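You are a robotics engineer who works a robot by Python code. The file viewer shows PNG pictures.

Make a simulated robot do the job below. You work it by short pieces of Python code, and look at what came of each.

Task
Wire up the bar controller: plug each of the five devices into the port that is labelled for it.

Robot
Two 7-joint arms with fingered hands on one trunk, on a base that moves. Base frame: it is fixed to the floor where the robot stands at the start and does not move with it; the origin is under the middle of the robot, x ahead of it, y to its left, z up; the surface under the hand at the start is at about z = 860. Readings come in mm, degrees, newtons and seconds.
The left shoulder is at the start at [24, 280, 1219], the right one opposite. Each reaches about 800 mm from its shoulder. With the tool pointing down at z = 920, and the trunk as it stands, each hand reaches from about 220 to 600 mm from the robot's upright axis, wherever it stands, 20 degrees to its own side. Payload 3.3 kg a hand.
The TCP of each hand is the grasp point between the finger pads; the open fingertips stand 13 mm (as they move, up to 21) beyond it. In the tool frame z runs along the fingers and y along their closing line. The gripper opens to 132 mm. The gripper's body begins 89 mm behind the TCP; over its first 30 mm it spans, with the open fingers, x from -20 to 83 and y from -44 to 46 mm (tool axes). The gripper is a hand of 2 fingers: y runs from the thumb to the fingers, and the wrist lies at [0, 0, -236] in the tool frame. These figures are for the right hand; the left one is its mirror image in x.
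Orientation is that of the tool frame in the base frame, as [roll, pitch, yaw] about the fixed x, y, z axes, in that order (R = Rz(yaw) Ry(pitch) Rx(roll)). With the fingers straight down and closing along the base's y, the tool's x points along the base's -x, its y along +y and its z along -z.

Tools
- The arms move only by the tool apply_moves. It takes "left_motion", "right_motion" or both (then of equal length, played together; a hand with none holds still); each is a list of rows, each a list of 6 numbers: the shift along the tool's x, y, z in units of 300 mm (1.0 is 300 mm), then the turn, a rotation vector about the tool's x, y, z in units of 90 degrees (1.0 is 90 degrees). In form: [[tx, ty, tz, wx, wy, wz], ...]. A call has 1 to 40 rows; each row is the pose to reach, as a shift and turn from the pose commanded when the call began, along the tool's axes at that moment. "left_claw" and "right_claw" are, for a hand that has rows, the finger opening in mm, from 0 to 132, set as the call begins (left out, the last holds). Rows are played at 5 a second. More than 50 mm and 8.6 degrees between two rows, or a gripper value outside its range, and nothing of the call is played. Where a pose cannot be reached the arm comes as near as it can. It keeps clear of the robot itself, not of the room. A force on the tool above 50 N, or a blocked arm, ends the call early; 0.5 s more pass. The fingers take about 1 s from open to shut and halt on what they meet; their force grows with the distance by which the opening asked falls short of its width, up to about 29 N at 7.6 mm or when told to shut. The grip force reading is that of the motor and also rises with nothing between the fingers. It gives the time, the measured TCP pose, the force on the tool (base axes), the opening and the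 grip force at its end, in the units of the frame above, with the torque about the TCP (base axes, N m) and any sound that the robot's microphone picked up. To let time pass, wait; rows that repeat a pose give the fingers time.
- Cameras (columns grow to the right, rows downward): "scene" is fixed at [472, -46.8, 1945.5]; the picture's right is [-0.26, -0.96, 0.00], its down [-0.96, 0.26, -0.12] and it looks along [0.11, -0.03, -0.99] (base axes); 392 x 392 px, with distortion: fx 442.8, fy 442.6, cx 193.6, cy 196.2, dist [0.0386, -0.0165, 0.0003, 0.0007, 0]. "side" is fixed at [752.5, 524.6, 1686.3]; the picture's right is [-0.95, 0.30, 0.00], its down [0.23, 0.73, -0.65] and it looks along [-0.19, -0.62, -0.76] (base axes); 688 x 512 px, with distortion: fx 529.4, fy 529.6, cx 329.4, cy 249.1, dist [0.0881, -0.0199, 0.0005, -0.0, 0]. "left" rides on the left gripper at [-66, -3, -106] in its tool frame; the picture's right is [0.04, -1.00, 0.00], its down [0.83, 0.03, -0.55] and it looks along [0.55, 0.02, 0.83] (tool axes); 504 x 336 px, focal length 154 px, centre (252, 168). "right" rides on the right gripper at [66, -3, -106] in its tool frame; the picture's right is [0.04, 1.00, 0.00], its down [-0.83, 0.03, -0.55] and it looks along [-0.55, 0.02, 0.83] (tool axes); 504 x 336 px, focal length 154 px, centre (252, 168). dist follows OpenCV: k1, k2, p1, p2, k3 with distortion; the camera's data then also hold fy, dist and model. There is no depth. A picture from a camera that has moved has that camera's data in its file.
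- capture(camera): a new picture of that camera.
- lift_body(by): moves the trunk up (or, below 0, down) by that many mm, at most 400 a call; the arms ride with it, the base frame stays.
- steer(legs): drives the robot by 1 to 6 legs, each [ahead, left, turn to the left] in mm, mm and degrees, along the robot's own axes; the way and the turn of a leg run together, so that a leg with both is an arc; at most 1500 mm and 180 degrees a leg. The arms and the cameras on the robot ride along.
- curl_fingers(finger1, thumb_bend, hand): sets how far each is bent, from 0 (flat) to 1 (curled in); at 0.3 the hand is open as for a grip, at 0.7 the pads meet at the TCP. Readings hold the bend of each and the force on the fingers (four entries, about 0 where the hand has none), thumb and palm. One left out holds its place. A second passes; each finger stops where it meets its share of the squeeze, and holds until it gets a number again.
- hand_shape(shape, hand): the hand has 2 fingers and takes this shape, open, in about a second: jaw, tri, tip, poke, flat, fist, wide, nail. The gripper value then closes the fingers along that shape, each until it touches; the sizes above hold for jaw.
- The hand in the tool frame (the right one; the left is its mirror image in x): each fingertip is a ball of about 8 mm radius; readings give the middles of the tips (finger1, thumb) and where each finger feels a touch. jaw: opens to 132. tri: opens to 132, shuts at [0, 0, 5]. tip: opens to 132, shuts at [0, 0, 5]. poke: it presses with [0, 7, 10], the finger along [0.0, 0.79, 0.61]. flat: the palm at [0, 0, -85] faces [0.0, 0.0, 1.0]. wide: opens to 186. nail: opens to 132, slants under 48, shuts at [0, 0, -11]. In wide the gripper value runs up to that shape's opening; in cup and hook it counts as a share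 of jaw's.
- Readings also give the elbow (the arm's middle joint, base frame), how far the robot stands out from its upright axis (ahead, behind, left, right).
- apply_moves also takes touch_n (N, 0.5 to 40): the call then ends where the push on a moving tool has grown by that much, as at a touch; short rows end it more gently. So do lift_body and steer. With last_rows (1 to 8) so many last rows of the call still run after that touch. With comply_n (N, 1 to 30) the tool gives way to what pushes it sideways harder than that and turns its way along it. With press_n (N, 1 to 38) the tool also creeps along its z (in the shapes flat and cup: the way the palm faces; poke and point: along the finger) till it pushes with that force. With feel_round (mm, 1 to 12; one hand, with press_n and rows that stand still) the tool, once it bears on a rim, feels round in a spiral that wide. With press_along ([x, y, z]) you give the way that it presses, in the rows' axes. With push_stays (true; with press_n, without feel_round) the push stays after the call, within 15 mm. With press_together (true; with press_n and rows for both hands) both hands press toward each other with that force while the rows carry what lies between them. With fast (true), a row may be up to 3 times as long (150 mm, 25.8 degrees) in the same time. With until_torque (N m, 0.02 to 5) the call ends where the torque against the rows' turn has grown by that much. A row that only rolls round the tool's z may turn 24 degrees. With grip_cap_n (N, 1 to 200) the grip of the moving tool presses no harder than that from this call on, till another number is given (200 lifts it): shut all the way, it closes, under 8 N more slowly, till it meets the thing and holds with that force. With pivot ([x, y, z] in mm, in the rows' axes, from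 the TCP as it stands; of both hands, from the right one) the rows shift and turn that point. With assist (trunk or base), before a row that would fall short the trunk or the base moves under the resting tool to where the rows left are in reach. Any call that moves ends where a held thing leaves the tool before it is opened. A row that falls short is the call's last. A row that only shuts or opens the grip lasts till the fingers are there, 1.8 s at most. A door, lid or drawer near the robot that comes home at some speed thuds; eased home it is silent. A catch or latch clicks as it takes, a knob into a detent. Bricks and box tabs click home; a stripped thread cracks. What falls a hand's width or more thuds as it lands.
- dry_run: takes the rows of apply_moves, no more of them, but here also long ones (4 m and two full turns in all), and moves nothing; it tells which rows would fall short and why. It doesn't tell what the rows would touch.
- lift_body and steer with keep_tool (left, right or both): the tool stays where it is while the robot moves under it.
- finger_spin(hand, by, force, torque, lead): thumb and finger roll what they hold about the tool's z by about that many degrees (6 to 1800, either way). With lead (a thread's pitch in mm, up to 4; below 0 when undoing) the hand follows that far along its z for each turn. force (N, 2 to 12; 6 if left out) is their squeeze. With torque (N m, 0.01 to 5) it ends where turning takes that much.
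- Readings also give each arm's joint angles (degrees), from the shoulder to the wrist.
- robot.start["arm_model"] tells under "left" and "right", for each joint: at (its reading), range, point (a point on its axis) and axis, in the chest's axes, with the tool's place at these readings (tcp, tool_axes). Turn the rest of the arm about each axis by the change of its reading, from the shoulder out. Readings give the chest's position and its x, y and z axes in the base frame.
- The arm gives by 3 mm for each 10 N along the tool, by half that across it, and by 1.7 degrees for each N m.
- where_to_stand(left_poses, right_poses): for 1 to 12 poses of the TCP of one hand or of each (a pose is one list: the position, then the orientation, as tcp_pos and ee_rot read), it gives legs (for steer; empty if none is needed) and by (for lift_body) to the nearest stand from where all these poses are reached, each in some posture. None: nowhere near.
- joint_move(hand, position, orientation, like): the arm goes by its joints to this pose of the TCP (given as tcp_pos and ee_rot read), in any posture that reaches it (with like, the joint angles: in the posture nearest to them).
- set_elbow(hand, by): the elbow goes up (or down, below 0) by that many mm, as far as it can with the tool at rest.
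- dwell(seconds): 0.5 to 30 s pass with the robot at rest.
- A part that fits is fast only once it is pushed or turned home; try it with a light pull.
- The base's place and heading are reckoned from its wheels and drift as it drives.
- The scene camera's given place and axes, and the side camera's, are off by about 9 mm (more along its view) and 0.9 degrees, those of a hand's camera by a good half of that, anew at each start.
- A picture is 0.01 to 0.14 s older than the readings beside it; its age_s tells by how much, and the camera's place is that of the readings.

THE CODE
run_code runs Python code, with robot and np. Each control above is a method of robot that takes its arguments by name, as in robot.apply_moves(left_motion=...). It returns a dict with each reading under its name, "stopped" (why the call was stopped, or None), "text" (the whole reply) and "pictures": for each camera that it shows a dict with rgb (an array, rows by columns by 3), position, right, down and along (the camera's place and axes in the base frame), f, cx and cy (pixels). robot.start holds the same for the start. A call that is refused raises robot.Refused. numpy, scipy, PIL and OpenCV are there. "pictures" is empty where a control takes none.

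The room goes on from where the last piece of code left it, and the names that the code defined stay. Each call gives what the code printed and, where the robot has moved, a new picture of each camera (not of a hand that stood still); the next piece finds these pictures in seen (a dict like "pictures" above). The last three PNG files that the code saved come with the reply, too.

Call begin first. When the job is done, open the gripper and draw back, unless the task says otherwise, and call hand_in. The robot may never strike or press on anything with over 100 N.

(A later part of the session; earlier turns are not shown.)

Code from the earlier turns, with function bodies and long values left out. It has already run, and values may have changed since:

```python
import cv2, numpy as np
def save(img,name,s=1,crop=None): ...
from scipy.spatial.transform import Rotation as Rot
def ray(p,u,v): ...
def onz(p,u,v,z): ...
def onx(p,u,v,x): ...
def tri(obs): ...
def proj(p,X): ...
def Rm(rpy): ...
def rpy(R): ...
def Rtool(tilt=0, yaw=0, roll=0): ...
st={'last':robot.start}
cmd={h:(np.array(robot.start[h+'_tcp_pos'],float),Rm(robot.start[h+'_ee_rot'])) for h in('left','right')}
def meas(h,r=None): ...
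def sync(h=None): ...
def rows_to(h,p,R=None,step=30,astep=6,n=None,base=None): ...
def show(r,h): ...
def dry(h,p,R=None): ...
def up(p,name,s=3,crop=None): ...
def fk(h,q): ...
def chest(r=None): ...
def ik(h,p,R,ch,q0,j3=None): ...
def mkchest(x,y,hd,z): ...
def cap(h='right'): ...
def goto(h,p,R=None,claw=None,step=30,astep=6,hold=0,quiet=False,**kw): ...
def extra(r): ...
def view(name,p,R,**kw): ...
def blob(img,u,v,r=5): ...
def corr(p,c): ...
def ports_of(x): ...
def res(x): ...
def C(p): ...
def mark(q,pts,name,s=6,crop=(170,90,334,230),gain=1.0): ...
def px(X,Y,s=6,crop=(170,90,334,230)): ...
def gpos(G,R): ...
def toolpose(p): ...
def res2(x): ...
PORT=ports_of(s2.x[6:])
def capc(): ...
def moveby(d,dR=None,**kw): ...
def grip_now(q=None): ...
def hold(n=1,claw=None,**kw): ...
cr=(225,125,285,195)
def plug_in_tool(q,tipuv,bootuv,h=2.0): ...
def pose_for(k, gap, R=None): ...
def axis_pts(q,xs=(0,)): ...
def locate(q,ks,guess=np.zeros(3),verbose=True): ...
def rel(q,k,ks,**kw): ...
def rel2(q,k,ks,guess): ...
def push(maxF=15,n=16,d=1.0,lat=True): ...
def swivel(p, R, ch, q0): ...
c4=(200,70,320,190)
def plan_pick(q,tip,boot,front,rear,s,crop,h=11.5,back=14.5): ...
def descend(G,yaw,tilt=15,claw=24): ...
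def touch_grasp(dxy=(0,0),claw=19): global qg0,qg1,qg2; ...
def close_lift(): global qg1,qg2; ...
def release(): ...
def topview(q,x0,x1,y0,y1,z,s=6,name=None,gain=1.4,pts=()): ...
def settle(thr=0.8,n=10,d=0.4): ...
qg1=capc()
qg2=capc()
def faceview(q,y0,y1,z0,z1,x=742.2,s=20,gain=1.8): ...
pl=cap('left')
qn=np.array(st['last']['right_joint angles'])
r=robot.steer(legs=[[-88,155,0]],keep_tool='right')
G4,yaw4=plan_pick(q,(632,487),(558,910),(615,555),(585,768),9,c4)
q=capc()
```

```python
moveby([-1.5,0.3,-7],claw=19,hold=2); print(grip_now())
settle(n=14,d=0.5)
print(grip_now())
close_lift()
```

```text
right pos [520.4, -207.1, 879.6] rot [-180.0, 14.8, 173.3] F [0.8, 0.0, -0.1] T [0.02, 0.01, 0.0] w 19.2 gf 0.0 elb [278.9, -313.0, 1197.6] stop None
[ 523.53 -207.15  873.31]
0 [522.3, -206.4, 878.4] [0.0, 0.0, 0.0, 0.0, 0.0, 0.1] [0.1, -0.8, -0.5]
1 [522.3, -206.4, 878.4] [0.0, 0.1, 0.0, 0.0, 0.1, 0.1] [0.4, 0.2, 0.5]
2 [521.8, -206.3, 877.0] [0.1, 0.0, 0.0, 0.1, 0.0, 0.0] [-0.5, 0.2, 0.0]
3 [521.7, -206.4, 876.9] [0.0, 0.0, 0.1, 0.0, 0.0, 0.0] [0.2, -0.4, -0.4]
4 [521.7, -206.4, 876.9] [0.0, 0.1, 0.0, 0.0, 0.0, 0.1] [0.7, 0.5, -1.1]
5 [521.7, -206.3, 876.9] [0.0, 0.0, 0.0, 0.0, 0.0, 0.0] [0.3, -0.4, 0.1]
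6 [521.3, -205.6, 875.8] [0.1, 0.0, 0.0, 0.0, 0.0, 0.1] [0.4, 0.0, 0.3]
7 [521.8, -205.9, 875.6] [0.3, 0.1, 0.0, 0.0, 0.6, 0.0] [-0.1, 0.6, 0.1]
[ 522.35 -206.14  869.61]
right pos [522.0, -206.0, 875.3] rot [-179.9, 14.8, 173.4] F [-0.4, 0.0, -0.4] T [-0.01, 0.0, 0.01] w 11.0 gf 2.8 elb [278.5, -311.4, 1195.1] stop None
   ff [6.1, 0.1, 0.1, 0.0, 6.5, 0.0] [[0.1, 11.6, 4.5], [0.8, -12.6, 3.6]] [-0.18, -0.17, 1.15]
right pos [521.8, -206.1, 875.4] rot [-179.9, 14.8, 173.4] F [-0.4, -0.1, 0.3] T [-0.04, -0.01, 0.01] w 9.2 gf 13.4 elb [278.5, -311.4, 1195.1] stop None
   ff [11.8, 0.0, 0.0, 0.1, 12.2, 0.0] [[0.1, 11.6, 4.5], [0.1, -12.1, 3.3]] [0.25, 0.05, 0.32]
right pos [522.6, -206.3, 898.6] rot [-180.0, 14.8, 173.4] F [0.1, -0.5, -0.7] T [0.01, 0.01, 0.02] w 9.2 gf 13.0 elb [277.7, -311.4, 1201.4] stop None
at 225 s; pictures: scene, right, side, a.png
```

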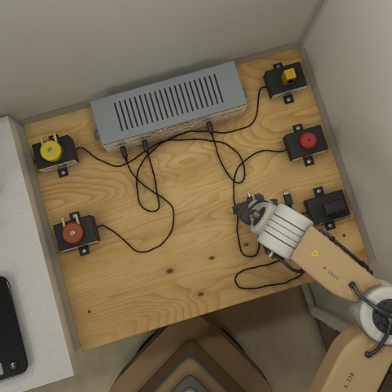

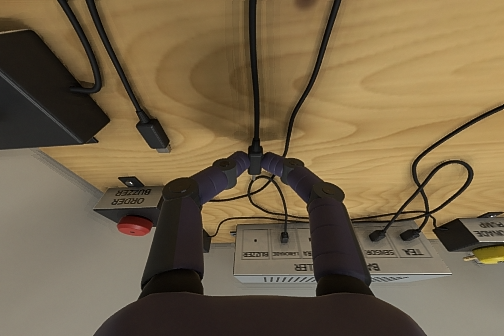

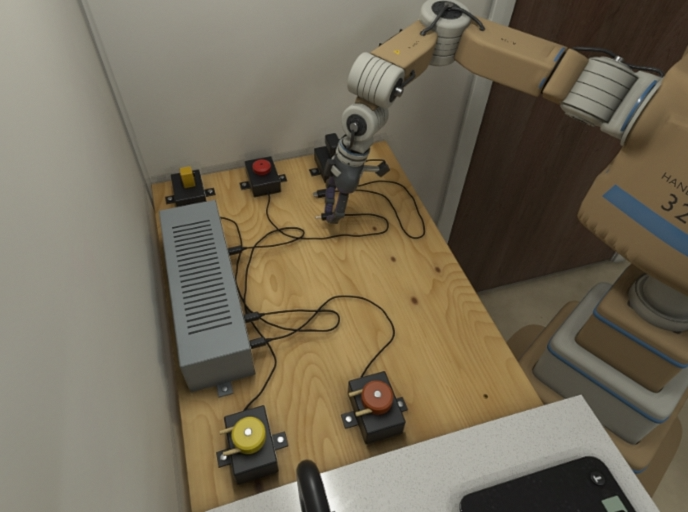

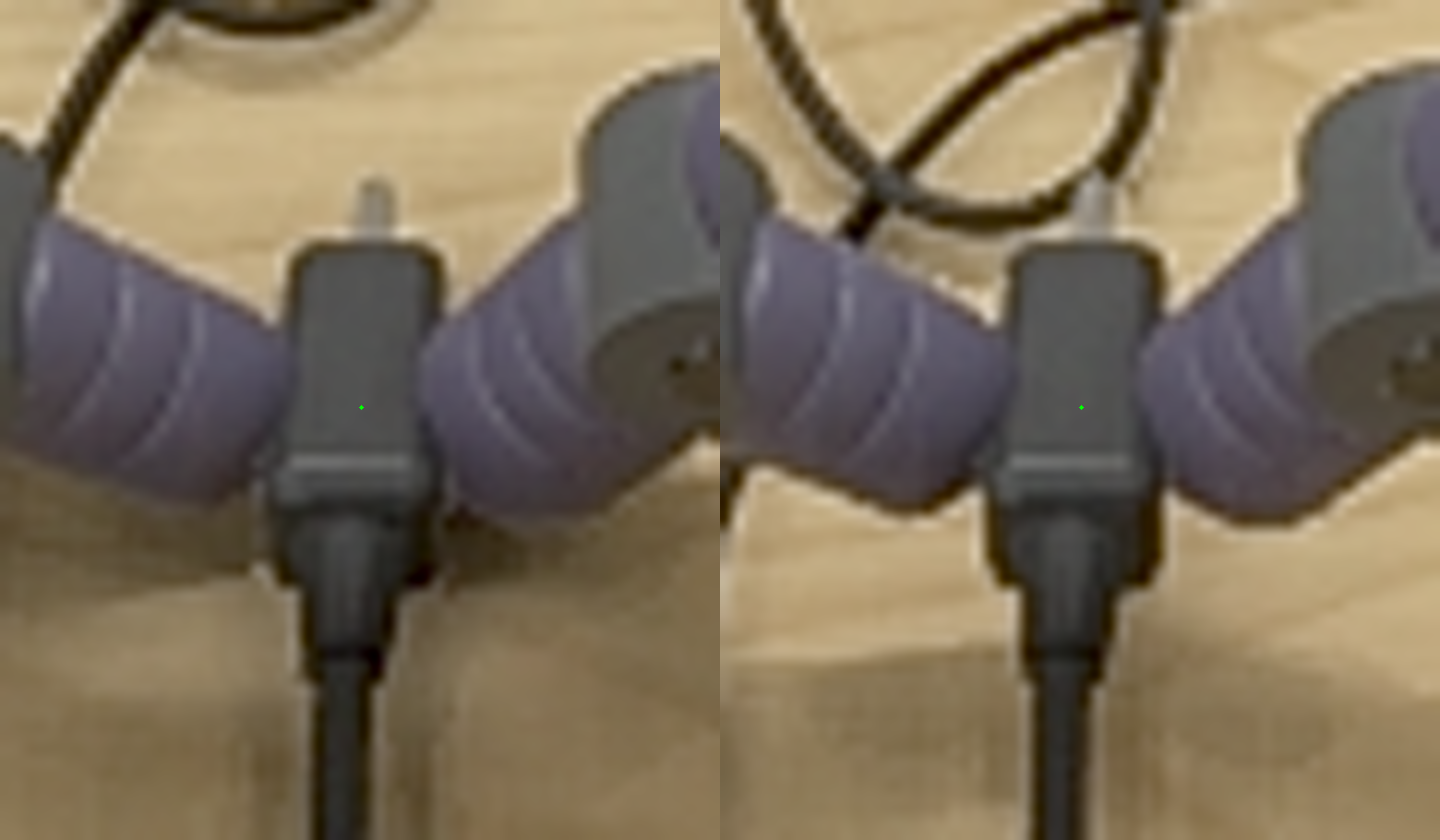

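```python
Tt,dt=plug_in_tool(qg1,px(376,203,12,cr),px(342,667,12,cr),h=2.0)
qq=qg2['tcp'][1]; d=qq@dt; Rb=Rot.from_euler('z',-np.arctan2(d[1],d[0])).as_matrix()@cmd['right'][1]
goto('right',(525,-206,915),step=10,quiet=True)
goto('right',(590,-212,917),Rb,step=15)
r=robot.steer(legs=[[80,-88,0]],keep_tool='right'); st['last']=r; sync()
print(extra(r),r['robot x, y, heading']); show(r,'right')
p,R=pose_for(5,30,Rb); print(dry('right',p+[42,0,0],R))
goto('right',p+[0,0,8],R,step=15,hold=2)
q=capc(); print(q['tcp'][1]@dt)
mark(q,list(axis_pts(q))+list(PORT),'a.png',gain=1.4,crop=(190,110,470,230),s=6)
```

```text
tip-G [26.06 -3.01 -2.  ] len 47.81333023916636 yaw -6.856997789964239
right pos [589.1, -211.2, 917.0] rot [-180.0, 15.1, -179.9] F [-0.3, 0.1, 0.2] T [0.01, -0.02, -0.01] w 9.2 gf 12.9 elb [313.5, -265.2, 1221.5] stop None
 [26.2, 83.9, 29.2]
right pos [588.9, -210.5, 917.9] rot [-180.0, 15.2, -179.8] F [0.4, 0.3, -0.3] T [-0.03, 0.01, 0.0] w 9.2 gf 12.7 elb [376.2, -363.0, 1200.3] stop None
every row is in reach
right fingertips at the last pose, as now bent (base frame): [[728.0, -212.0, 897.0], [728.0, -236.0, 898.0]]
right pos [684.9, -223.2, 910.7] rot [-180.0, 15.1, -179.8] F [0.5, 0.3, -0.8] T [-0.01, -0.02, -0.03] w 9.2 gf 13.4 elb [418.4, -310.4, 1223.3] stop None
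[1. 0. 0.]
at 233 s; pictures: scene, right, left, side, a.png
```

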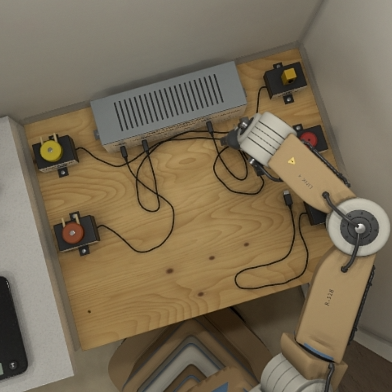

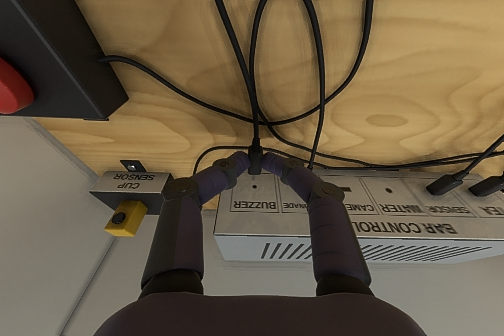

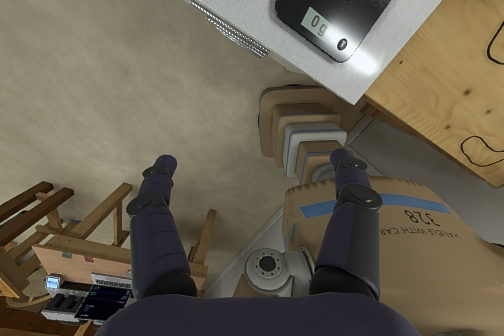

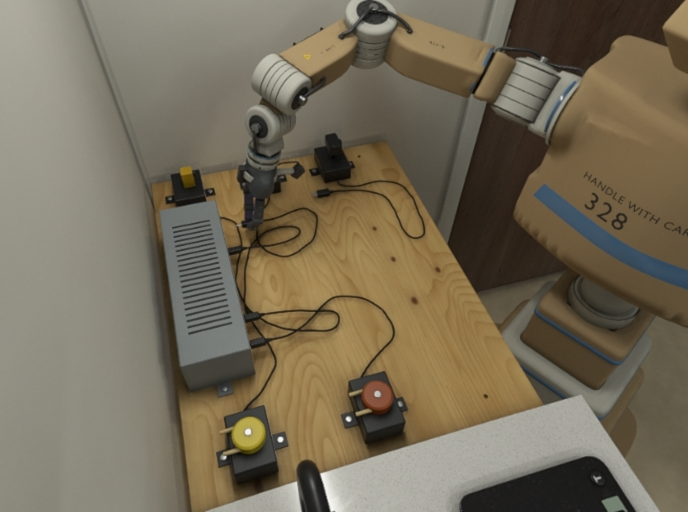

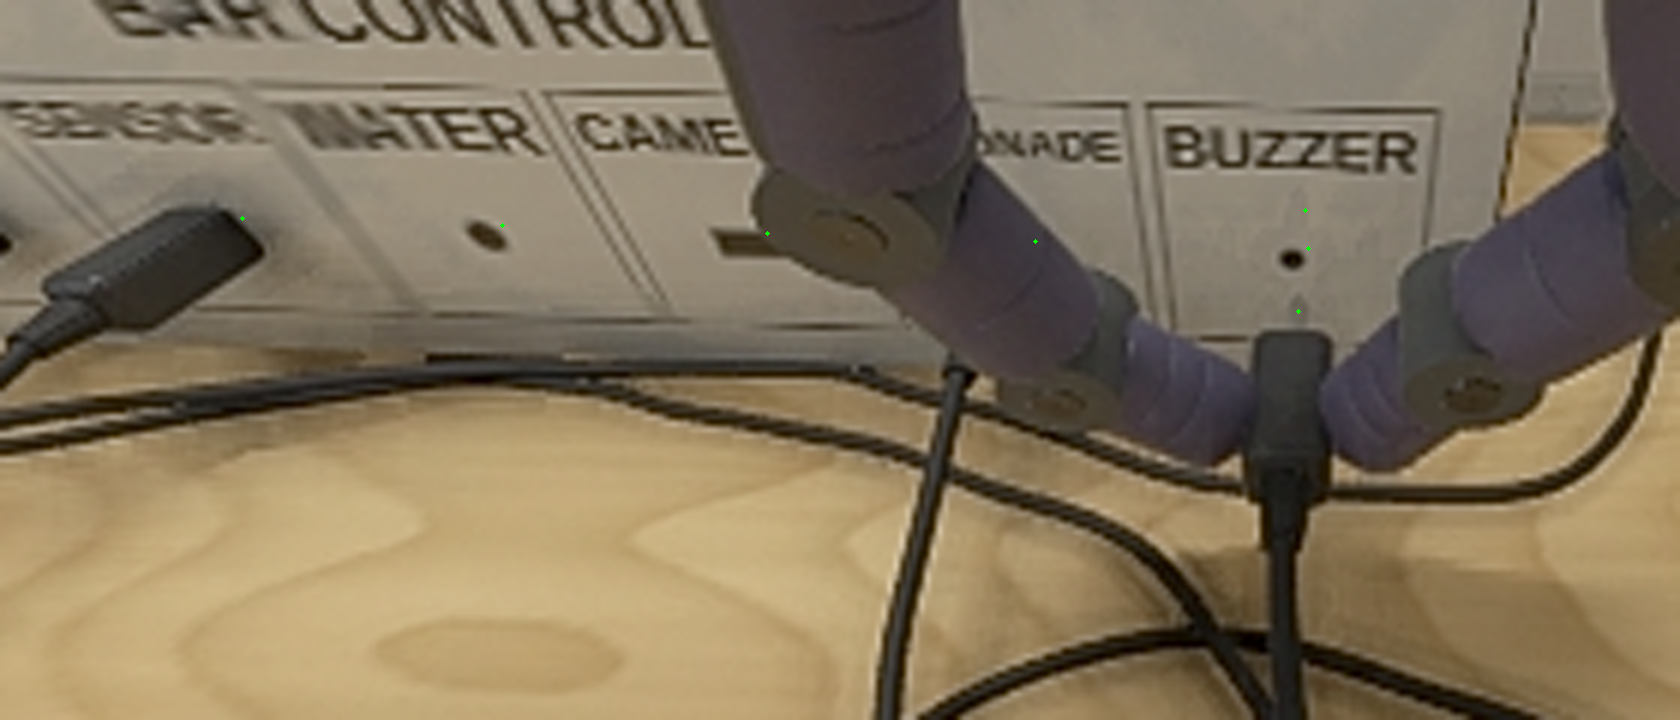

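```python
e,off=rel(q,5,[5,2],guess=np.array([-1,3,-1.]))
moveby([e[0]-14,e[1],e[2]],step=6,hold=2)
q=capc(); e,off=rel(q,5,[5,2],guess=off)
moveby([e[0]-8,e[1],e[2]],step=4,hold=2)
q=capc(); e,off=rel(q,5,[5,2],guess=off)
save(np.hstack([mark(qg1,[],None,gain=1.4,crop=cr,s=12),mark(q,list(axis_pts(q))[:1],None,gain=1.4,crop=cr,s=12)]),'a.png')
```

```text
offset [-1.52  3.18 -1.67 -0.01  0.01] res [-0.  0. -0.  0.]
hole - tipcentre [ 29.2    2.49 -10.08]
right pos [699.8, -221.7, 899.7] rot [-180.0, 15.1, -179.8] F [0.2, 0.7, -0.3] T [-0.03, -0.05, 0.03] w 9.2 gf 13.3 elb [430.0, -295.2, 1221.3] stop None
offset [-1.16  2.48 -1.79 -0.02  0.01] res [-0.  0.  0.  0.]
hole - tipcentre [13.62  0.5   0.64]
right pos [705.9, -220.1, 900.1] rot [-179.9, 15.2, -179.8] F [-0.3, -0.8, -0.6] T [0.01, 0.02, -0.02] w 9.2 gf 13.6 elb [433.5, -289.9, 1214.3] stop None
offset [-0.25  3.03 -1.16 -0.03  0.01] res [-0. -0.  0.  0.]
hole - tipcentre [ 6.86 -0.64  1.1 ]
at 235 s; pictures: scene, right, side, a.png
```

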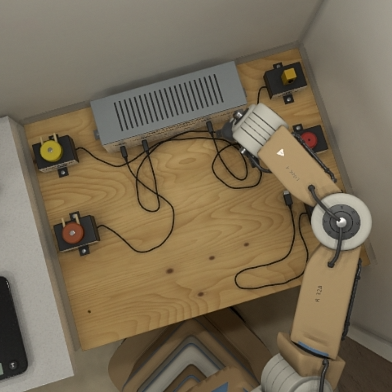

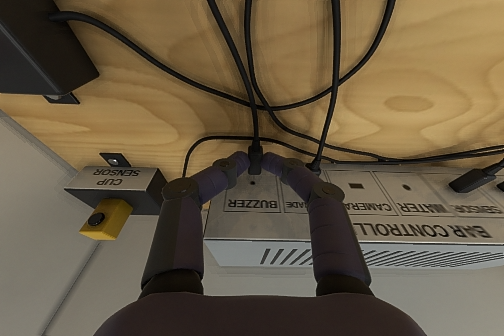

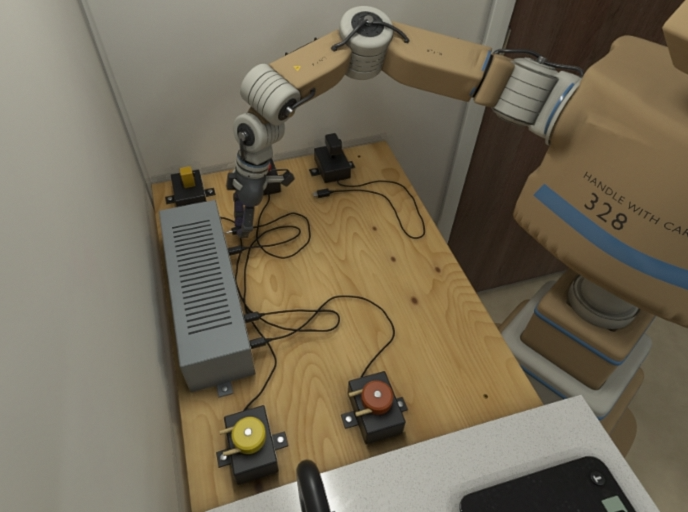

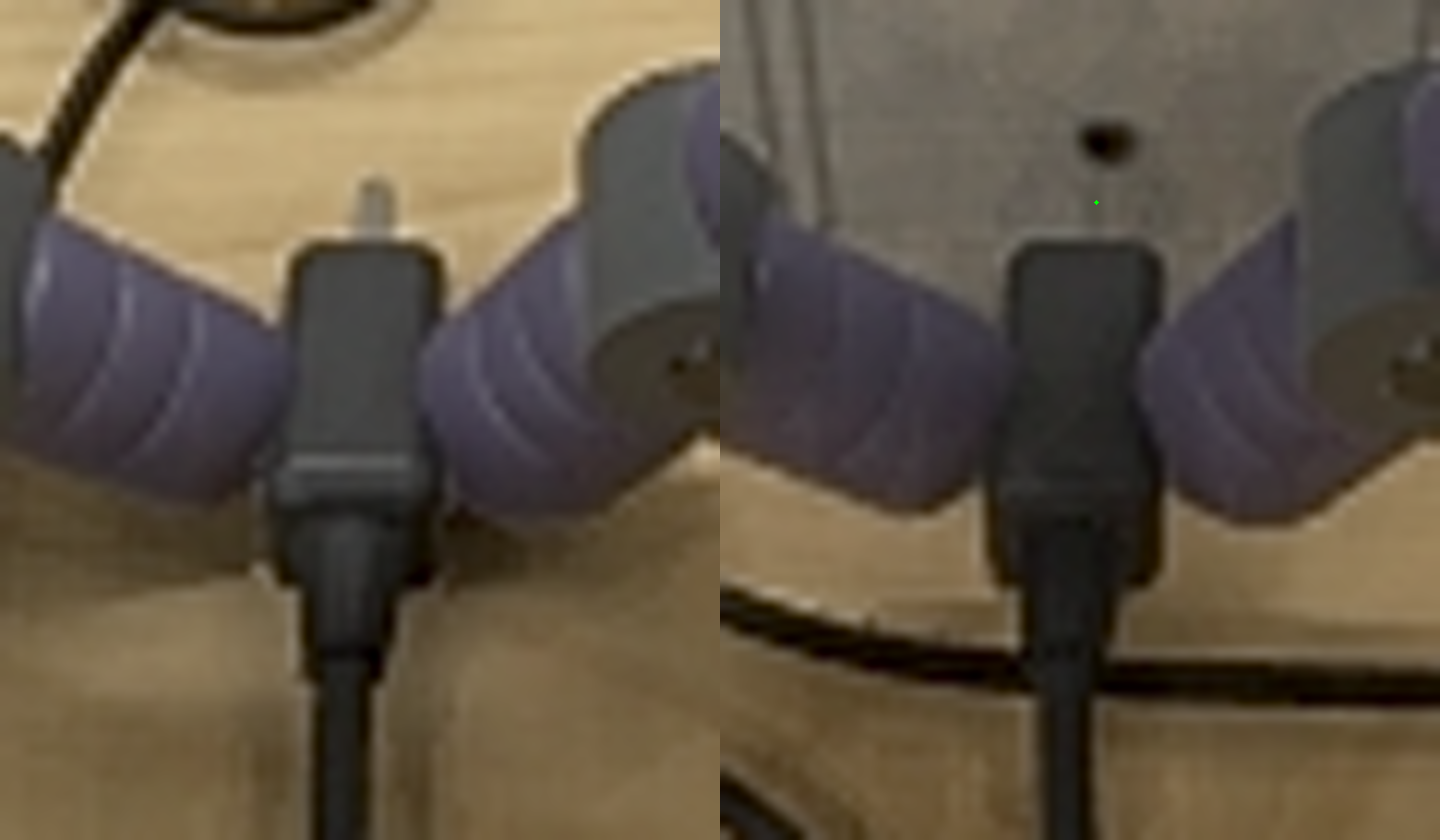

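```python
moveby([2,-0.6,0.8],hold=1)
push(4,10)
q=capc(); e,off=rel2(q,5,[3,2],off)
mark(q,[],'a.png',gain=1.4,crop=cr,s=12)
```

```text
right pos [708.6, -219.6, 899.8] rot [-180.0, 15.1, -179.8] F [0.0, 0.0, -0.3] T [-0.02, 0.02, 0.01] w 9.2 gf 13.1 elb [434.2, -287.4, 1218.2] stop None
0 [709.8, -220.5, 901.6] F [-0.15 -0.11  0.2 ] [-0.7, 0.2, 0.8] T [-0.01, 0.04, -0.01] w 9.2 13.2 0.1 0.1 
1 [710.2, -220.4, 901.1] F [-0.25 -0.46 -0.41] [-0.4, -0.4, -0.2] T [-0.03, 0.02, 0.0] w 9.2 13.5 0.1 0.1 
2 [711.7, -221.3, 901.1] F [-0.62 -0.52  0.22] [-1.1, -1.1, -0.2] T [-0.02, -0.01, 0.01] w 9.2 12.8 0.1 0.1 
3 [711.7, -221.2, 901.2] F [-0.43 -0.34  0.4 ] [-0.8, -0.5, -0.3] T [0.03, 0.01, 0.0] w 9.2 13.4 0.1 0.1 
4 [711.7, -221.2, 901.2] F [-0.64 -0.4  -0.16] [-1.7, -0.7, 0.0] T [-0.01, -0.03, -0.01] w 9.2 13.1 0.1 0.1 
5 [713.4, -221.8, 899.9] F [-1.63 -0.3   0.4 ] [-1.9, -0.5, -0.1] T [0.01, 0.01, 0.01] w 9.2 12.7 0.1 0.1 
6 [712.8, -219.9, 899.7] F [-2.7  -0.12  0.75] [-2.1, -0.6, 0.5] T [0.01, 0.0, -0.02] w 9.2 29.1 0.1 -0.1 
7 [715.1, -220.8, 901.4] F [-4.27 -0.52  0.38] [-3.9, -0.5, 1.4] T [-0.01, 0.0, -0.01] w 9.4 29.0 0.1 -0.1 
offset [-1.59  1.75 -1.52  0.01 -0.02] res [-0.  0.  0. -0.]
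hole - tipcentre [-1.18 -0.65  0.71]
at 242 s; pictures: scene, right, side, a.png
```

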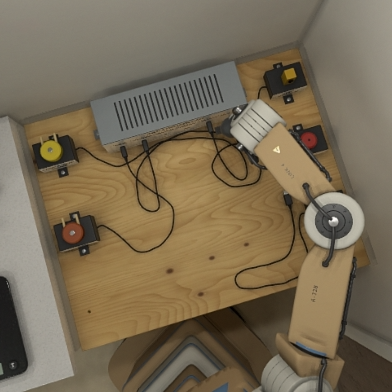

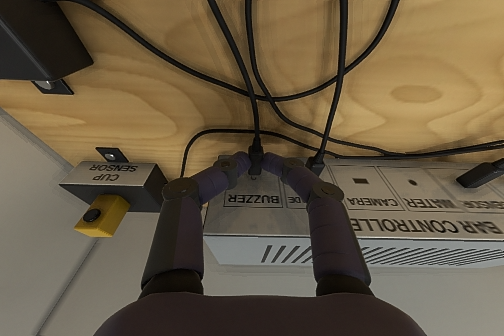

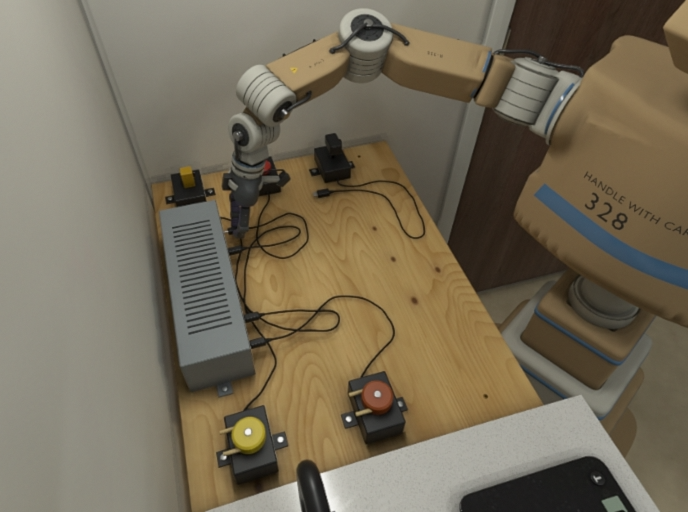

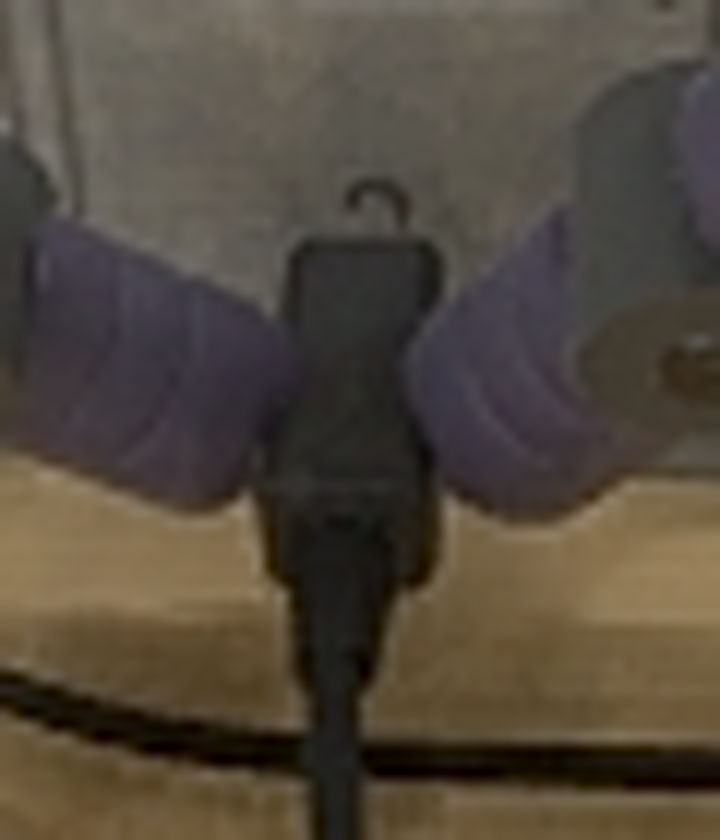

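```python
moveby([0,-0.5,0.4],quiet=True)
push(16.5,22)
q=capc(); e,off=rel2(q,5,[3,2],off)
mark(q,[],'a.png',gain=1.4,crop=cr,s=12)
```

```text
0 [714.4, -221.5, 902.1] F [-4.69 -0.34 -0.32] [-4.4, 0.4, -0.2] T [-0.02, 0.03, 0.0] w 9.5 28.9 0.1 -0.1 
1 [716.9, -222.0, 902.2] F [-3.03  0.41 -0.21] [-4.2, 0.3, -0.1] T [-0.02, 0.03, 0.05] w 9.5 28.8 0.1 -0.1 
2 [717.1, -222.1, 902.1] F [-3.94  0.84 -0.01] [-5.0, 0.7, 0.4] T [0.01, 0.01, -0.01] w 9.5 28.9 0.1 -0.1 
3 [717.2, -222.2, 900.8] F [-5.8   1.46  0.34] [-6.4, 2.5, 0.8] T [0.01, 0.02, 0.05] w 9.5 28.9 0.1 -0.1 
4 [717.6, -221.9, 900.8] F [-7.34  0.56  0.96] [-7.8, 1.1, 0.6] T [-0.01, 0.05, 0.01] w 9.5 28.8 0.1 -0.1 
5 [719.0, -220.9, 900.7] F [-9.23  0.27  1.35] [-9.6, 0.1, 0.5] T [0.02, 0.05, 0.0] w 9.6 28.9 0.1 -0.1 
6 [719.4, -220.8, 900.8] F [-9.63 -0.03  0.96] [-9.7, -0.1, 1.2] T [0.0, 0.04, 0.01] w 9.6 29.3 0.1 -0.1 
7 [719.9, -222.1, 902.4] F [-12.17   0.22   0.59] [-11.2, 0.9, 1.0] T [0.0, 0.04, 0.02] w 9.6 28.7 0.1 -0.1 
8 [722.6, -220.9, 900.7] F [-9.55  0.62  1.92] [-10.0, 0.1, 1.0] T [0.0, 0.02, -0.02] w 9.6 29.0 0.1 -0.1 
9 [723.6, -221.9, 900.2] F [-9.29  0.48  0.46] [-8.4, 0.0, 1.3] T [0.0, 0.04, -0.02] w 9.6 29.2 0.1 -0.1 heard: snap
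10 [723.3, -221.2, 901.0] F [-9.23  0.96  0.83] [-9.1, 1.3, 1.0] T [0.0, 0.04, 0.01] w 9.6 29.1 0.1 -0.1 
11 [723.5, -220.9, 900.7] F [-11.28   0.64   1.86] [-11.8, 1.1, 1.5] T [0.01, 0.05, -0.02] w 9.7 29.2 0.3 -0.1 
12 [723.7, -220.8, 900.6] F [-13.12   0.76   2.68] [-13.7, 0.0, 2.9] T [0.01, 0.06, 0.01] w 9.8 28.9 0.3 -0.1 
13 [724.2, -221.5, 900.9] F [-16.12   0.42   0.88] [-16.1, 0.3, 1.3] T [0.01, 0.04, -0.03] w 9.8 29.1 0.3 -0.1 
14 [724.4, -221.7, 901.0] F [-18.73   1.34   0.17] [-18.6, 1.0, 1.7] T [0.04, 0.09, 0.04] w 9.8 29.0 -0.3 -0.1 
offset [-1.95  1.87 -1.14 -0.03  0.01] res [-0. -0.  0.  0.]
hole - tipcentre [-11.5   -0.07   0.11]
at 253 s; pictures: scene, right, side, a.png
```

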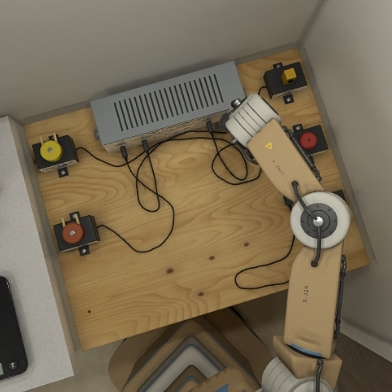

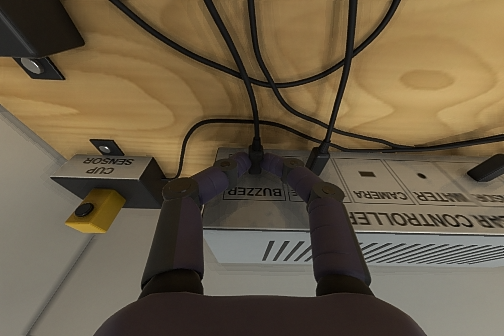

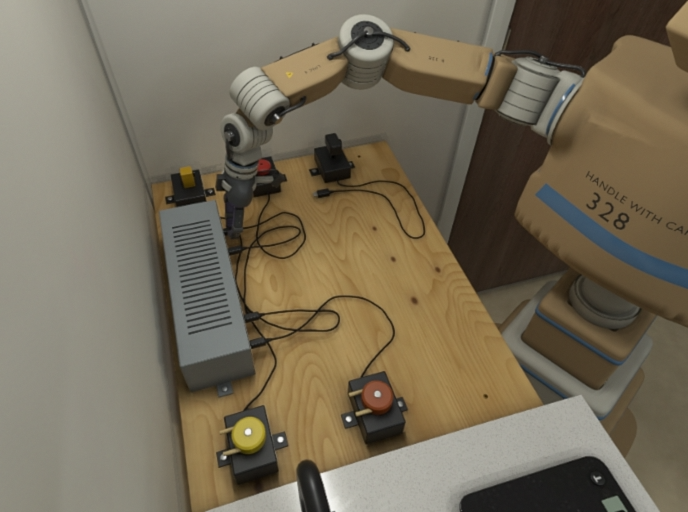

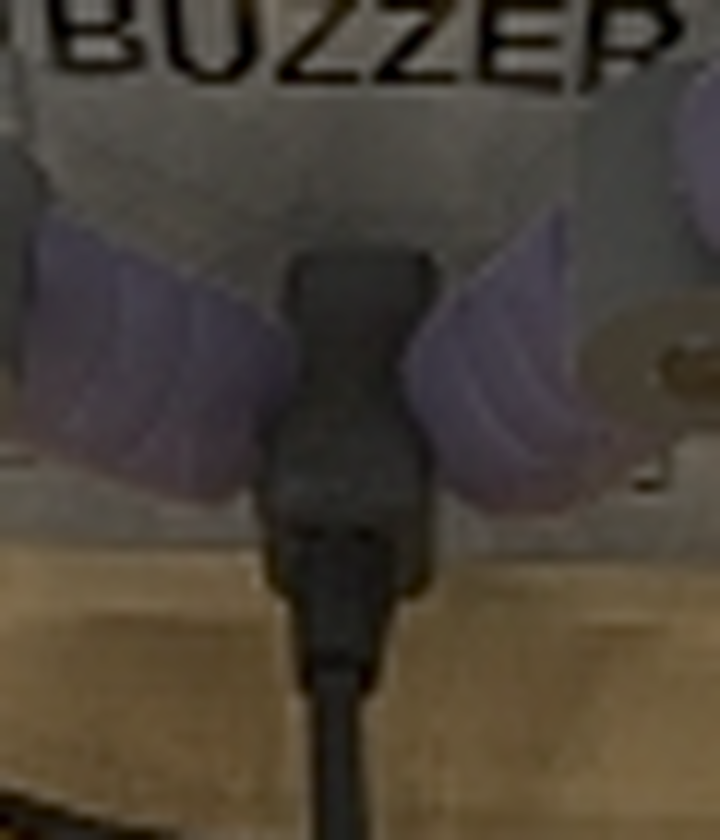

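```python
release()
goto('right',(590,-170,975),Rtool(15,0),hold=1,claw=28)
r=robot.steer(legs=[[-82,95,0]],keep_tool='right'); st['last']=r; sync()
print(extra(r),r['robot x, y, heading']); show(r,'right')
goto('right',(540,-250,950),Rtool(15,0),hold=2); qa=capc()
goto('right',(545,-285,935),Rtool(10,0),hold=2); qb=capc()
c7=(60,0,320,200)
mark(qa,[],'a.png',gain=1.7,crop=c7,s=6); mark(qb,[],'b.png',gain=1.7,crop=c7,s=6)
```

```text
right pos [723.8, -221.7, 901.0] rot [-179.9, 14.7, -179.7] F [-9.7, -0.3, 0.7] T [0.01, 0.04, 0.0] w 9.7 gf 29.2 elb [446.2, -266.4, 1217.9] stop None
right pos [722.8, -220.4, 901.8] rot [-179.9, 14.6, -179.7] F [-0.9, -0.2, -0.4] T [-0.03, 0.02, -0.02] w 23.2 gf 0.0 elb [441.8, -267.4, 1214.9] stop None
   ff [0.1, 0.0, 0.1, 0.0, 0.1, 0.1] [[-0.1, 19.2, 5.1], [0.4, -19.3, 3.5]] [-0.11, -0.16, 0.06]
right pos [722.6, -220.5, 934.4] rot [-179.9, 14.6, -179.7] F [-0.4, 0.6, -0.7] T [-0.02, -0.03, 0.02] w 23.2 gf 0.0 elb [440.4, -267.2, 1232.5] stop None
right pos [591.7, -172.7, 972.0] rot [-179.8, 15.2, -179.8] F [-0.7, -1.1, 0.4] T [0.01, -0.02, 0.0] w 28.9 gf 0.1 elb [387.0, -334.6, 1252.0] stop None
 [-95.5, 129.1, 29.0]
right pos [593.3, -172.3, 971.9] rot [-179.8, 15.1, -179.9] F [0.2, 0.1, 1.0] T [-0.01, -0.01, 0.01] w 28.9 gf 0.1 elb [311.1, -224.3, 1263.3] stop None
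right pos [538.5, -250.5, 952.2] rot [-179.8, 15.1, -179.8] F [0.0, 0.0, 0.1] T [0.0, -0.01, 0.0] w 28.9 gf 0.1 elb [265.6, -306.7, 1222.8] stop None
right pos [544.8, -285.4, 936.5] rot [-179.8, 10.1, -179.8] F [1.0, 1.0, 0.4] T [0.0, -0.01, 0.0] w 28.9 gf 0.0 elb [285.2, -285.3, 1231.6] stop None
at 264 s; pictures: scene, right, left, side, a.png, b.png
```

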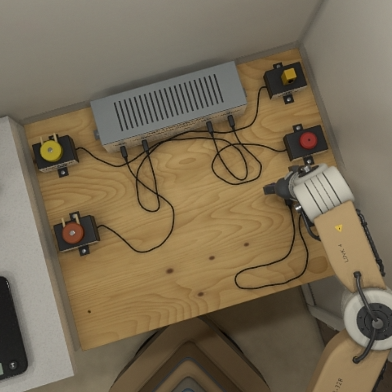

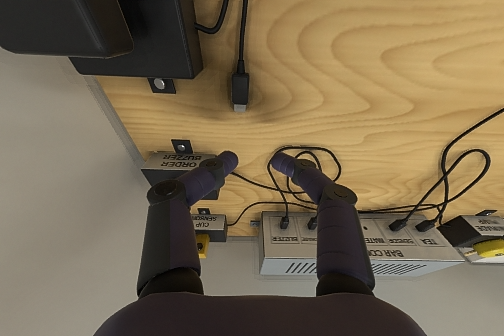

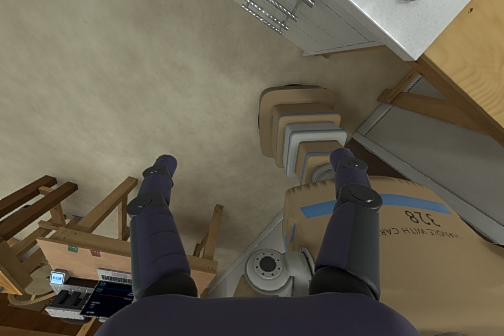

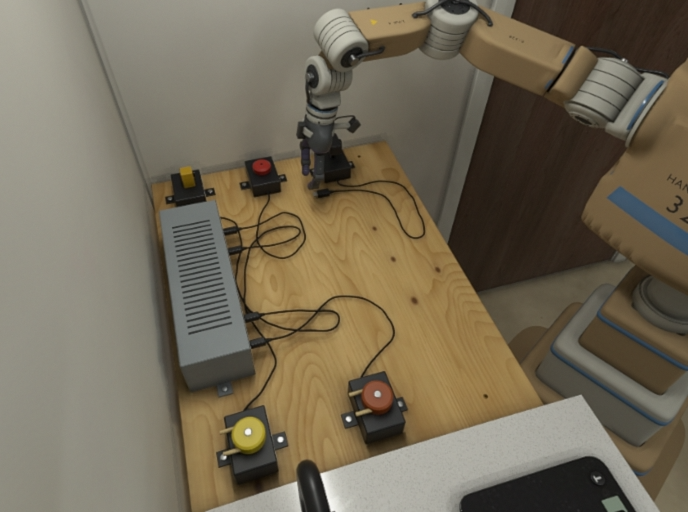

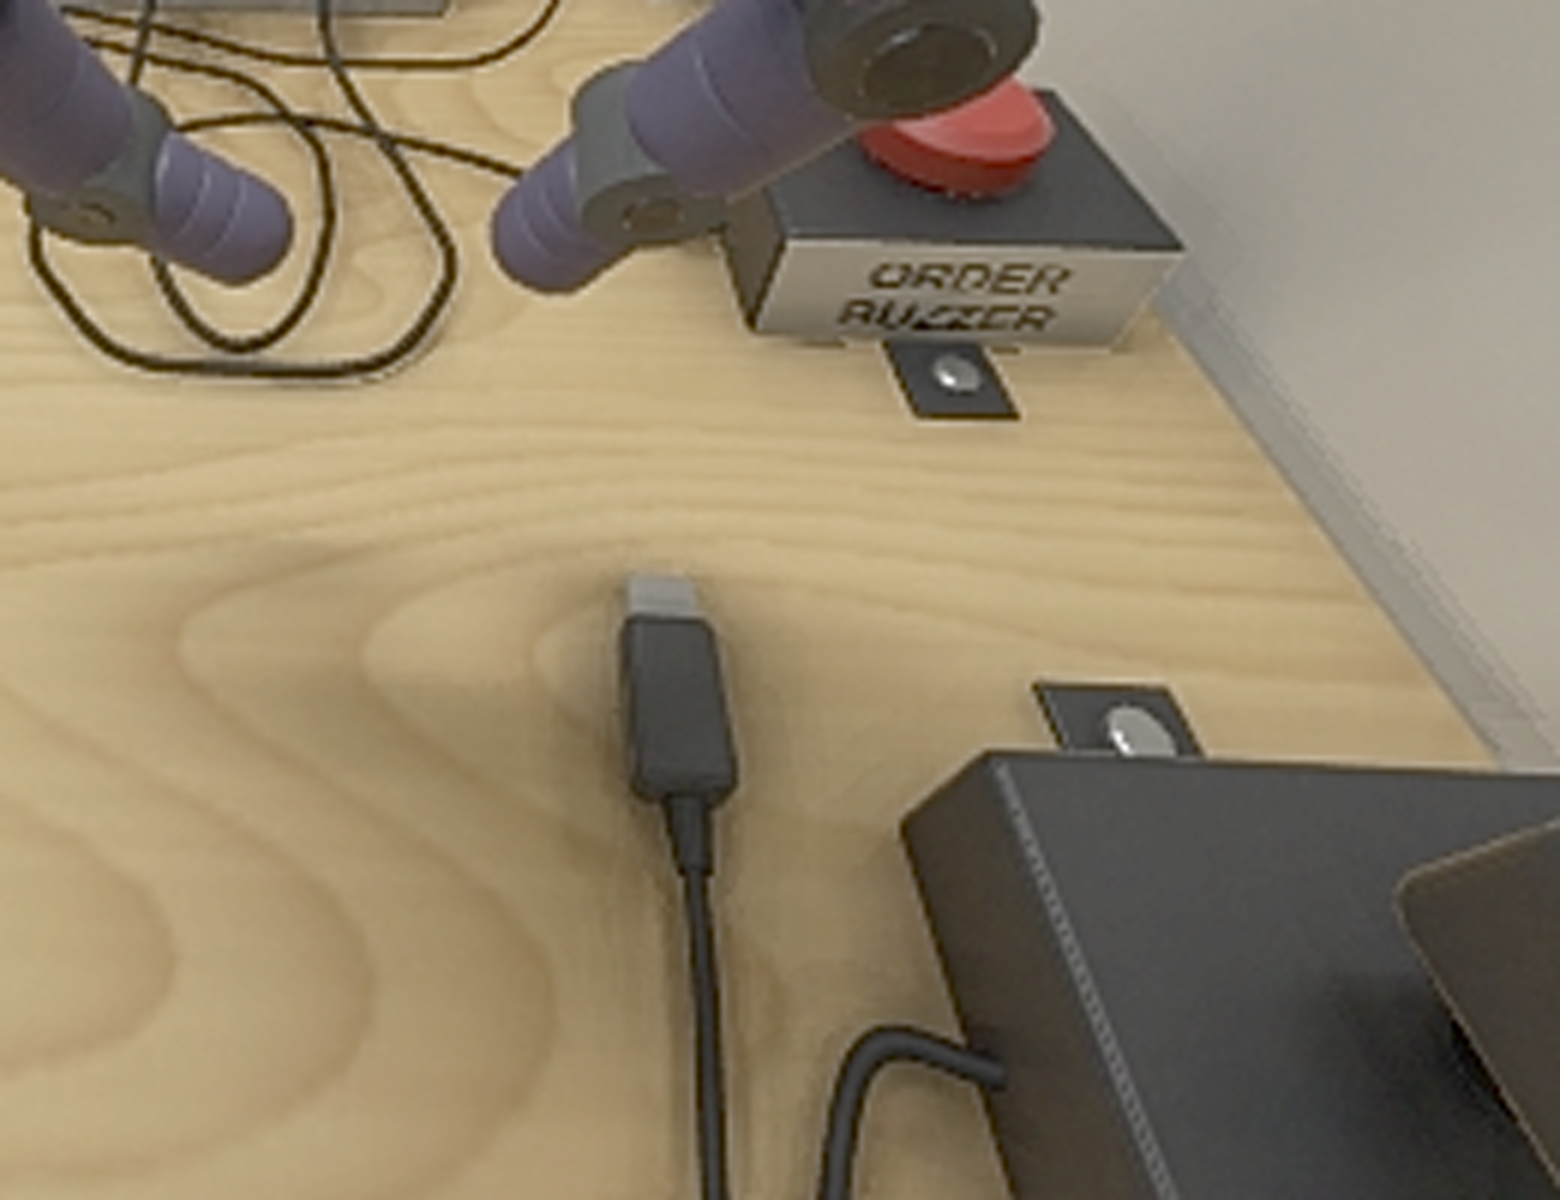

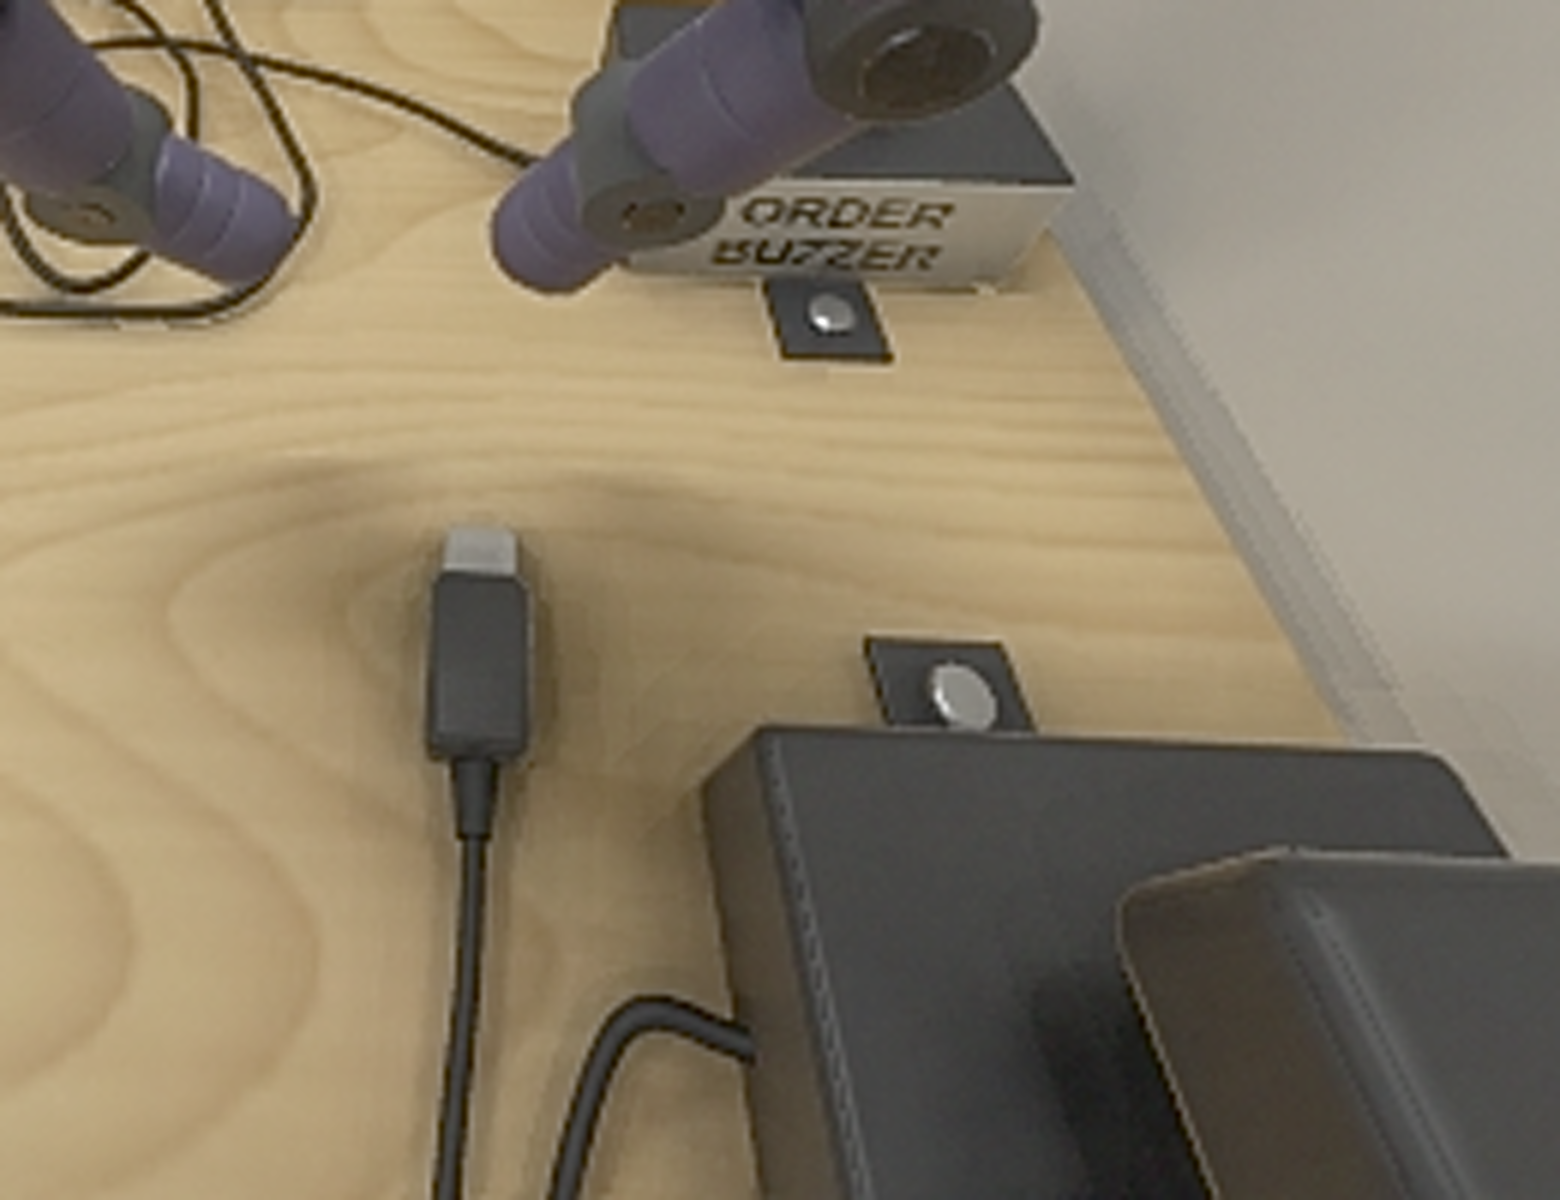

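```python
F={'base top corner':((990,752),(762,728)),'base bot corner':((902,828),(702,786)),'cam corner low':((1400,895),(1122,905)),'tab':((1035,684),(866,638)),'screw':((1140,738),(962,695)),
'shell L':((630,575),(447,531)),'shell R':((692,577),(514,533)),'body fL':((630,618),(440,573)),'body fR':((708,620),(521,576)),'boot':((697,873),(472,835)),'rear R':((733,775),(527,738))}
for k,(a,b) in F.items(): print(k,tri([(qa,*px(*a,6,c7)),(qb,*px(*b,6,c7))]))
print('cam top corner', [onz(qb,*px(1290,850,6,c7),z) for z in (940,950,960)])
# thumb joints in the tool frame (near-side disc centres, assumed 11 and 13 mm off the finger plane)
p,R=qb['tcp']
for n,uv,xo in(('DIP',(652,213),10),('PIP',(925,60),12),('PIP outer',(1040,20),12)):
    o,d=ray(qb,*px(*uv,6,c7)); o=R.T@(o-p); d=R.T@d; print(n,o+d*(xo-o[0])/d[0])
```

```text
base top corner (array([ 490.48, -332.89,  903.51]), [0.5551279464667939, 0.5551279464665458])
base bot corner (array([ 490.51, -334.  ,  868.94]), [0.34046833952907446, 0.34046833952903216])
cam corner low (array([ 471.08, -352.49,  930.11]), [0.3005437899323629, 0.3005437899324311])
tab (array([ 513.07, -365.17,  869.15]), [0.4505501934158467, 0.4505501934158819])
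screw (array([ 503.42, -375.23,  874.34]), [0.36221949211821375, 0.362219492118146])
shell L (array([ 524.77, -294.55,  877.95]), [0.7924438345525217, 0.7924438345524376])
shell R (array([ 525.48, -306.08,  876.75]), [0.8220483030433734, 0.8220483030435093])
body fL (array([ 517.61, -293.57,  877.35]), [0.5316354162494816, 0.5316354162495022])
body fR (array([ 517.33, -306.82,  878.48]), [0.5793983735056124, 0.5793983735057107])
boot (array([ 482.01, -298.8 ,  874.82]), [0.3164391615250291, 0.3164391615251757])
rear R (array([ 494.72, -307.04,  874.91]), [0.6280662515956066, 0.6280662515954933])
cam top corner [array([ 473.86, -362.11,  940.  ]), array([ 472.18, -354.12,  950.  ]), array([ 470.5 , -346.14,  960.  ])]
DIP [ 10.   -31.01 -18.86]
PIP [ 12.   -47.8  -48.54]
PIP outer [ 12.   -54.7  -53.81]
at 264 s; pictures: none, as the robot has not moved
```

```python
G5,yaw5=plan_pick(qb,(480,532),(472,835),(480,574),(478,738),6,c7,h=9.5,back=13)
R=Rtool(3,yaw5); p,Rq=qb['tcp']
print(dry('right',gpos((G5[0],G5[1],870),R),R))
moveby(gpos((G5[0]+8,G5[1],910),R)-p,R@Rq.T,claw=23,hold=3,step=10)
q=capc(); print(grip_now(q))
G=grip_now(q)
moveby([G5[0]+2-G[0],G5[1]-G[1],884-G[2]],step=4,touch_n=3)
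q=capc(); print(grip_now(q))
mark(q,[grip_now(q),G5],'a.png',gain=1.8,crop=(150,100,310,220),s=9)
save(cap('side')['rgb'],'b.png',10,(280,110,380,220))
```

```text
T [ 528.8  -301.19  866.75] B [ 482.9  -299.41  866.75] yaw -2.2243188477265927 rear,front,tip from boot 11.796212822343147 36.738341780144324 45.94002159888662 G [ 506.62 -300.33  866.75]
every row is in reach
right fingertips at the last pose, as now bent (base frame): [[507.0, -278.0, 871.0], [505.0, -322.0, 872.0]]
right pos [516.8, -300.1, 915.4] rot [-179.9, 2.9, 177.7] F [0.6, -0.3, 1.0] T [0.01, 0.02, -0.01] w 22.9 gf 0.1 elb [292.6, -275.6, 1223.7] stop None
[ 516.16 -299.64  911.68]
right pos [508.8, -302.0, 886.7] rot [180.0, 2.8, 177.8] F [-0.3, -0.7, 0.3] T [0.01, 0.0, -0.01] w 22.9 gf 0.0 elb [288.2, -288.6, 1211.4] stop None
[ 508.9  -300.6   881.63]
at 268 s; pictures: scene, right, side, a.png, b.png
```

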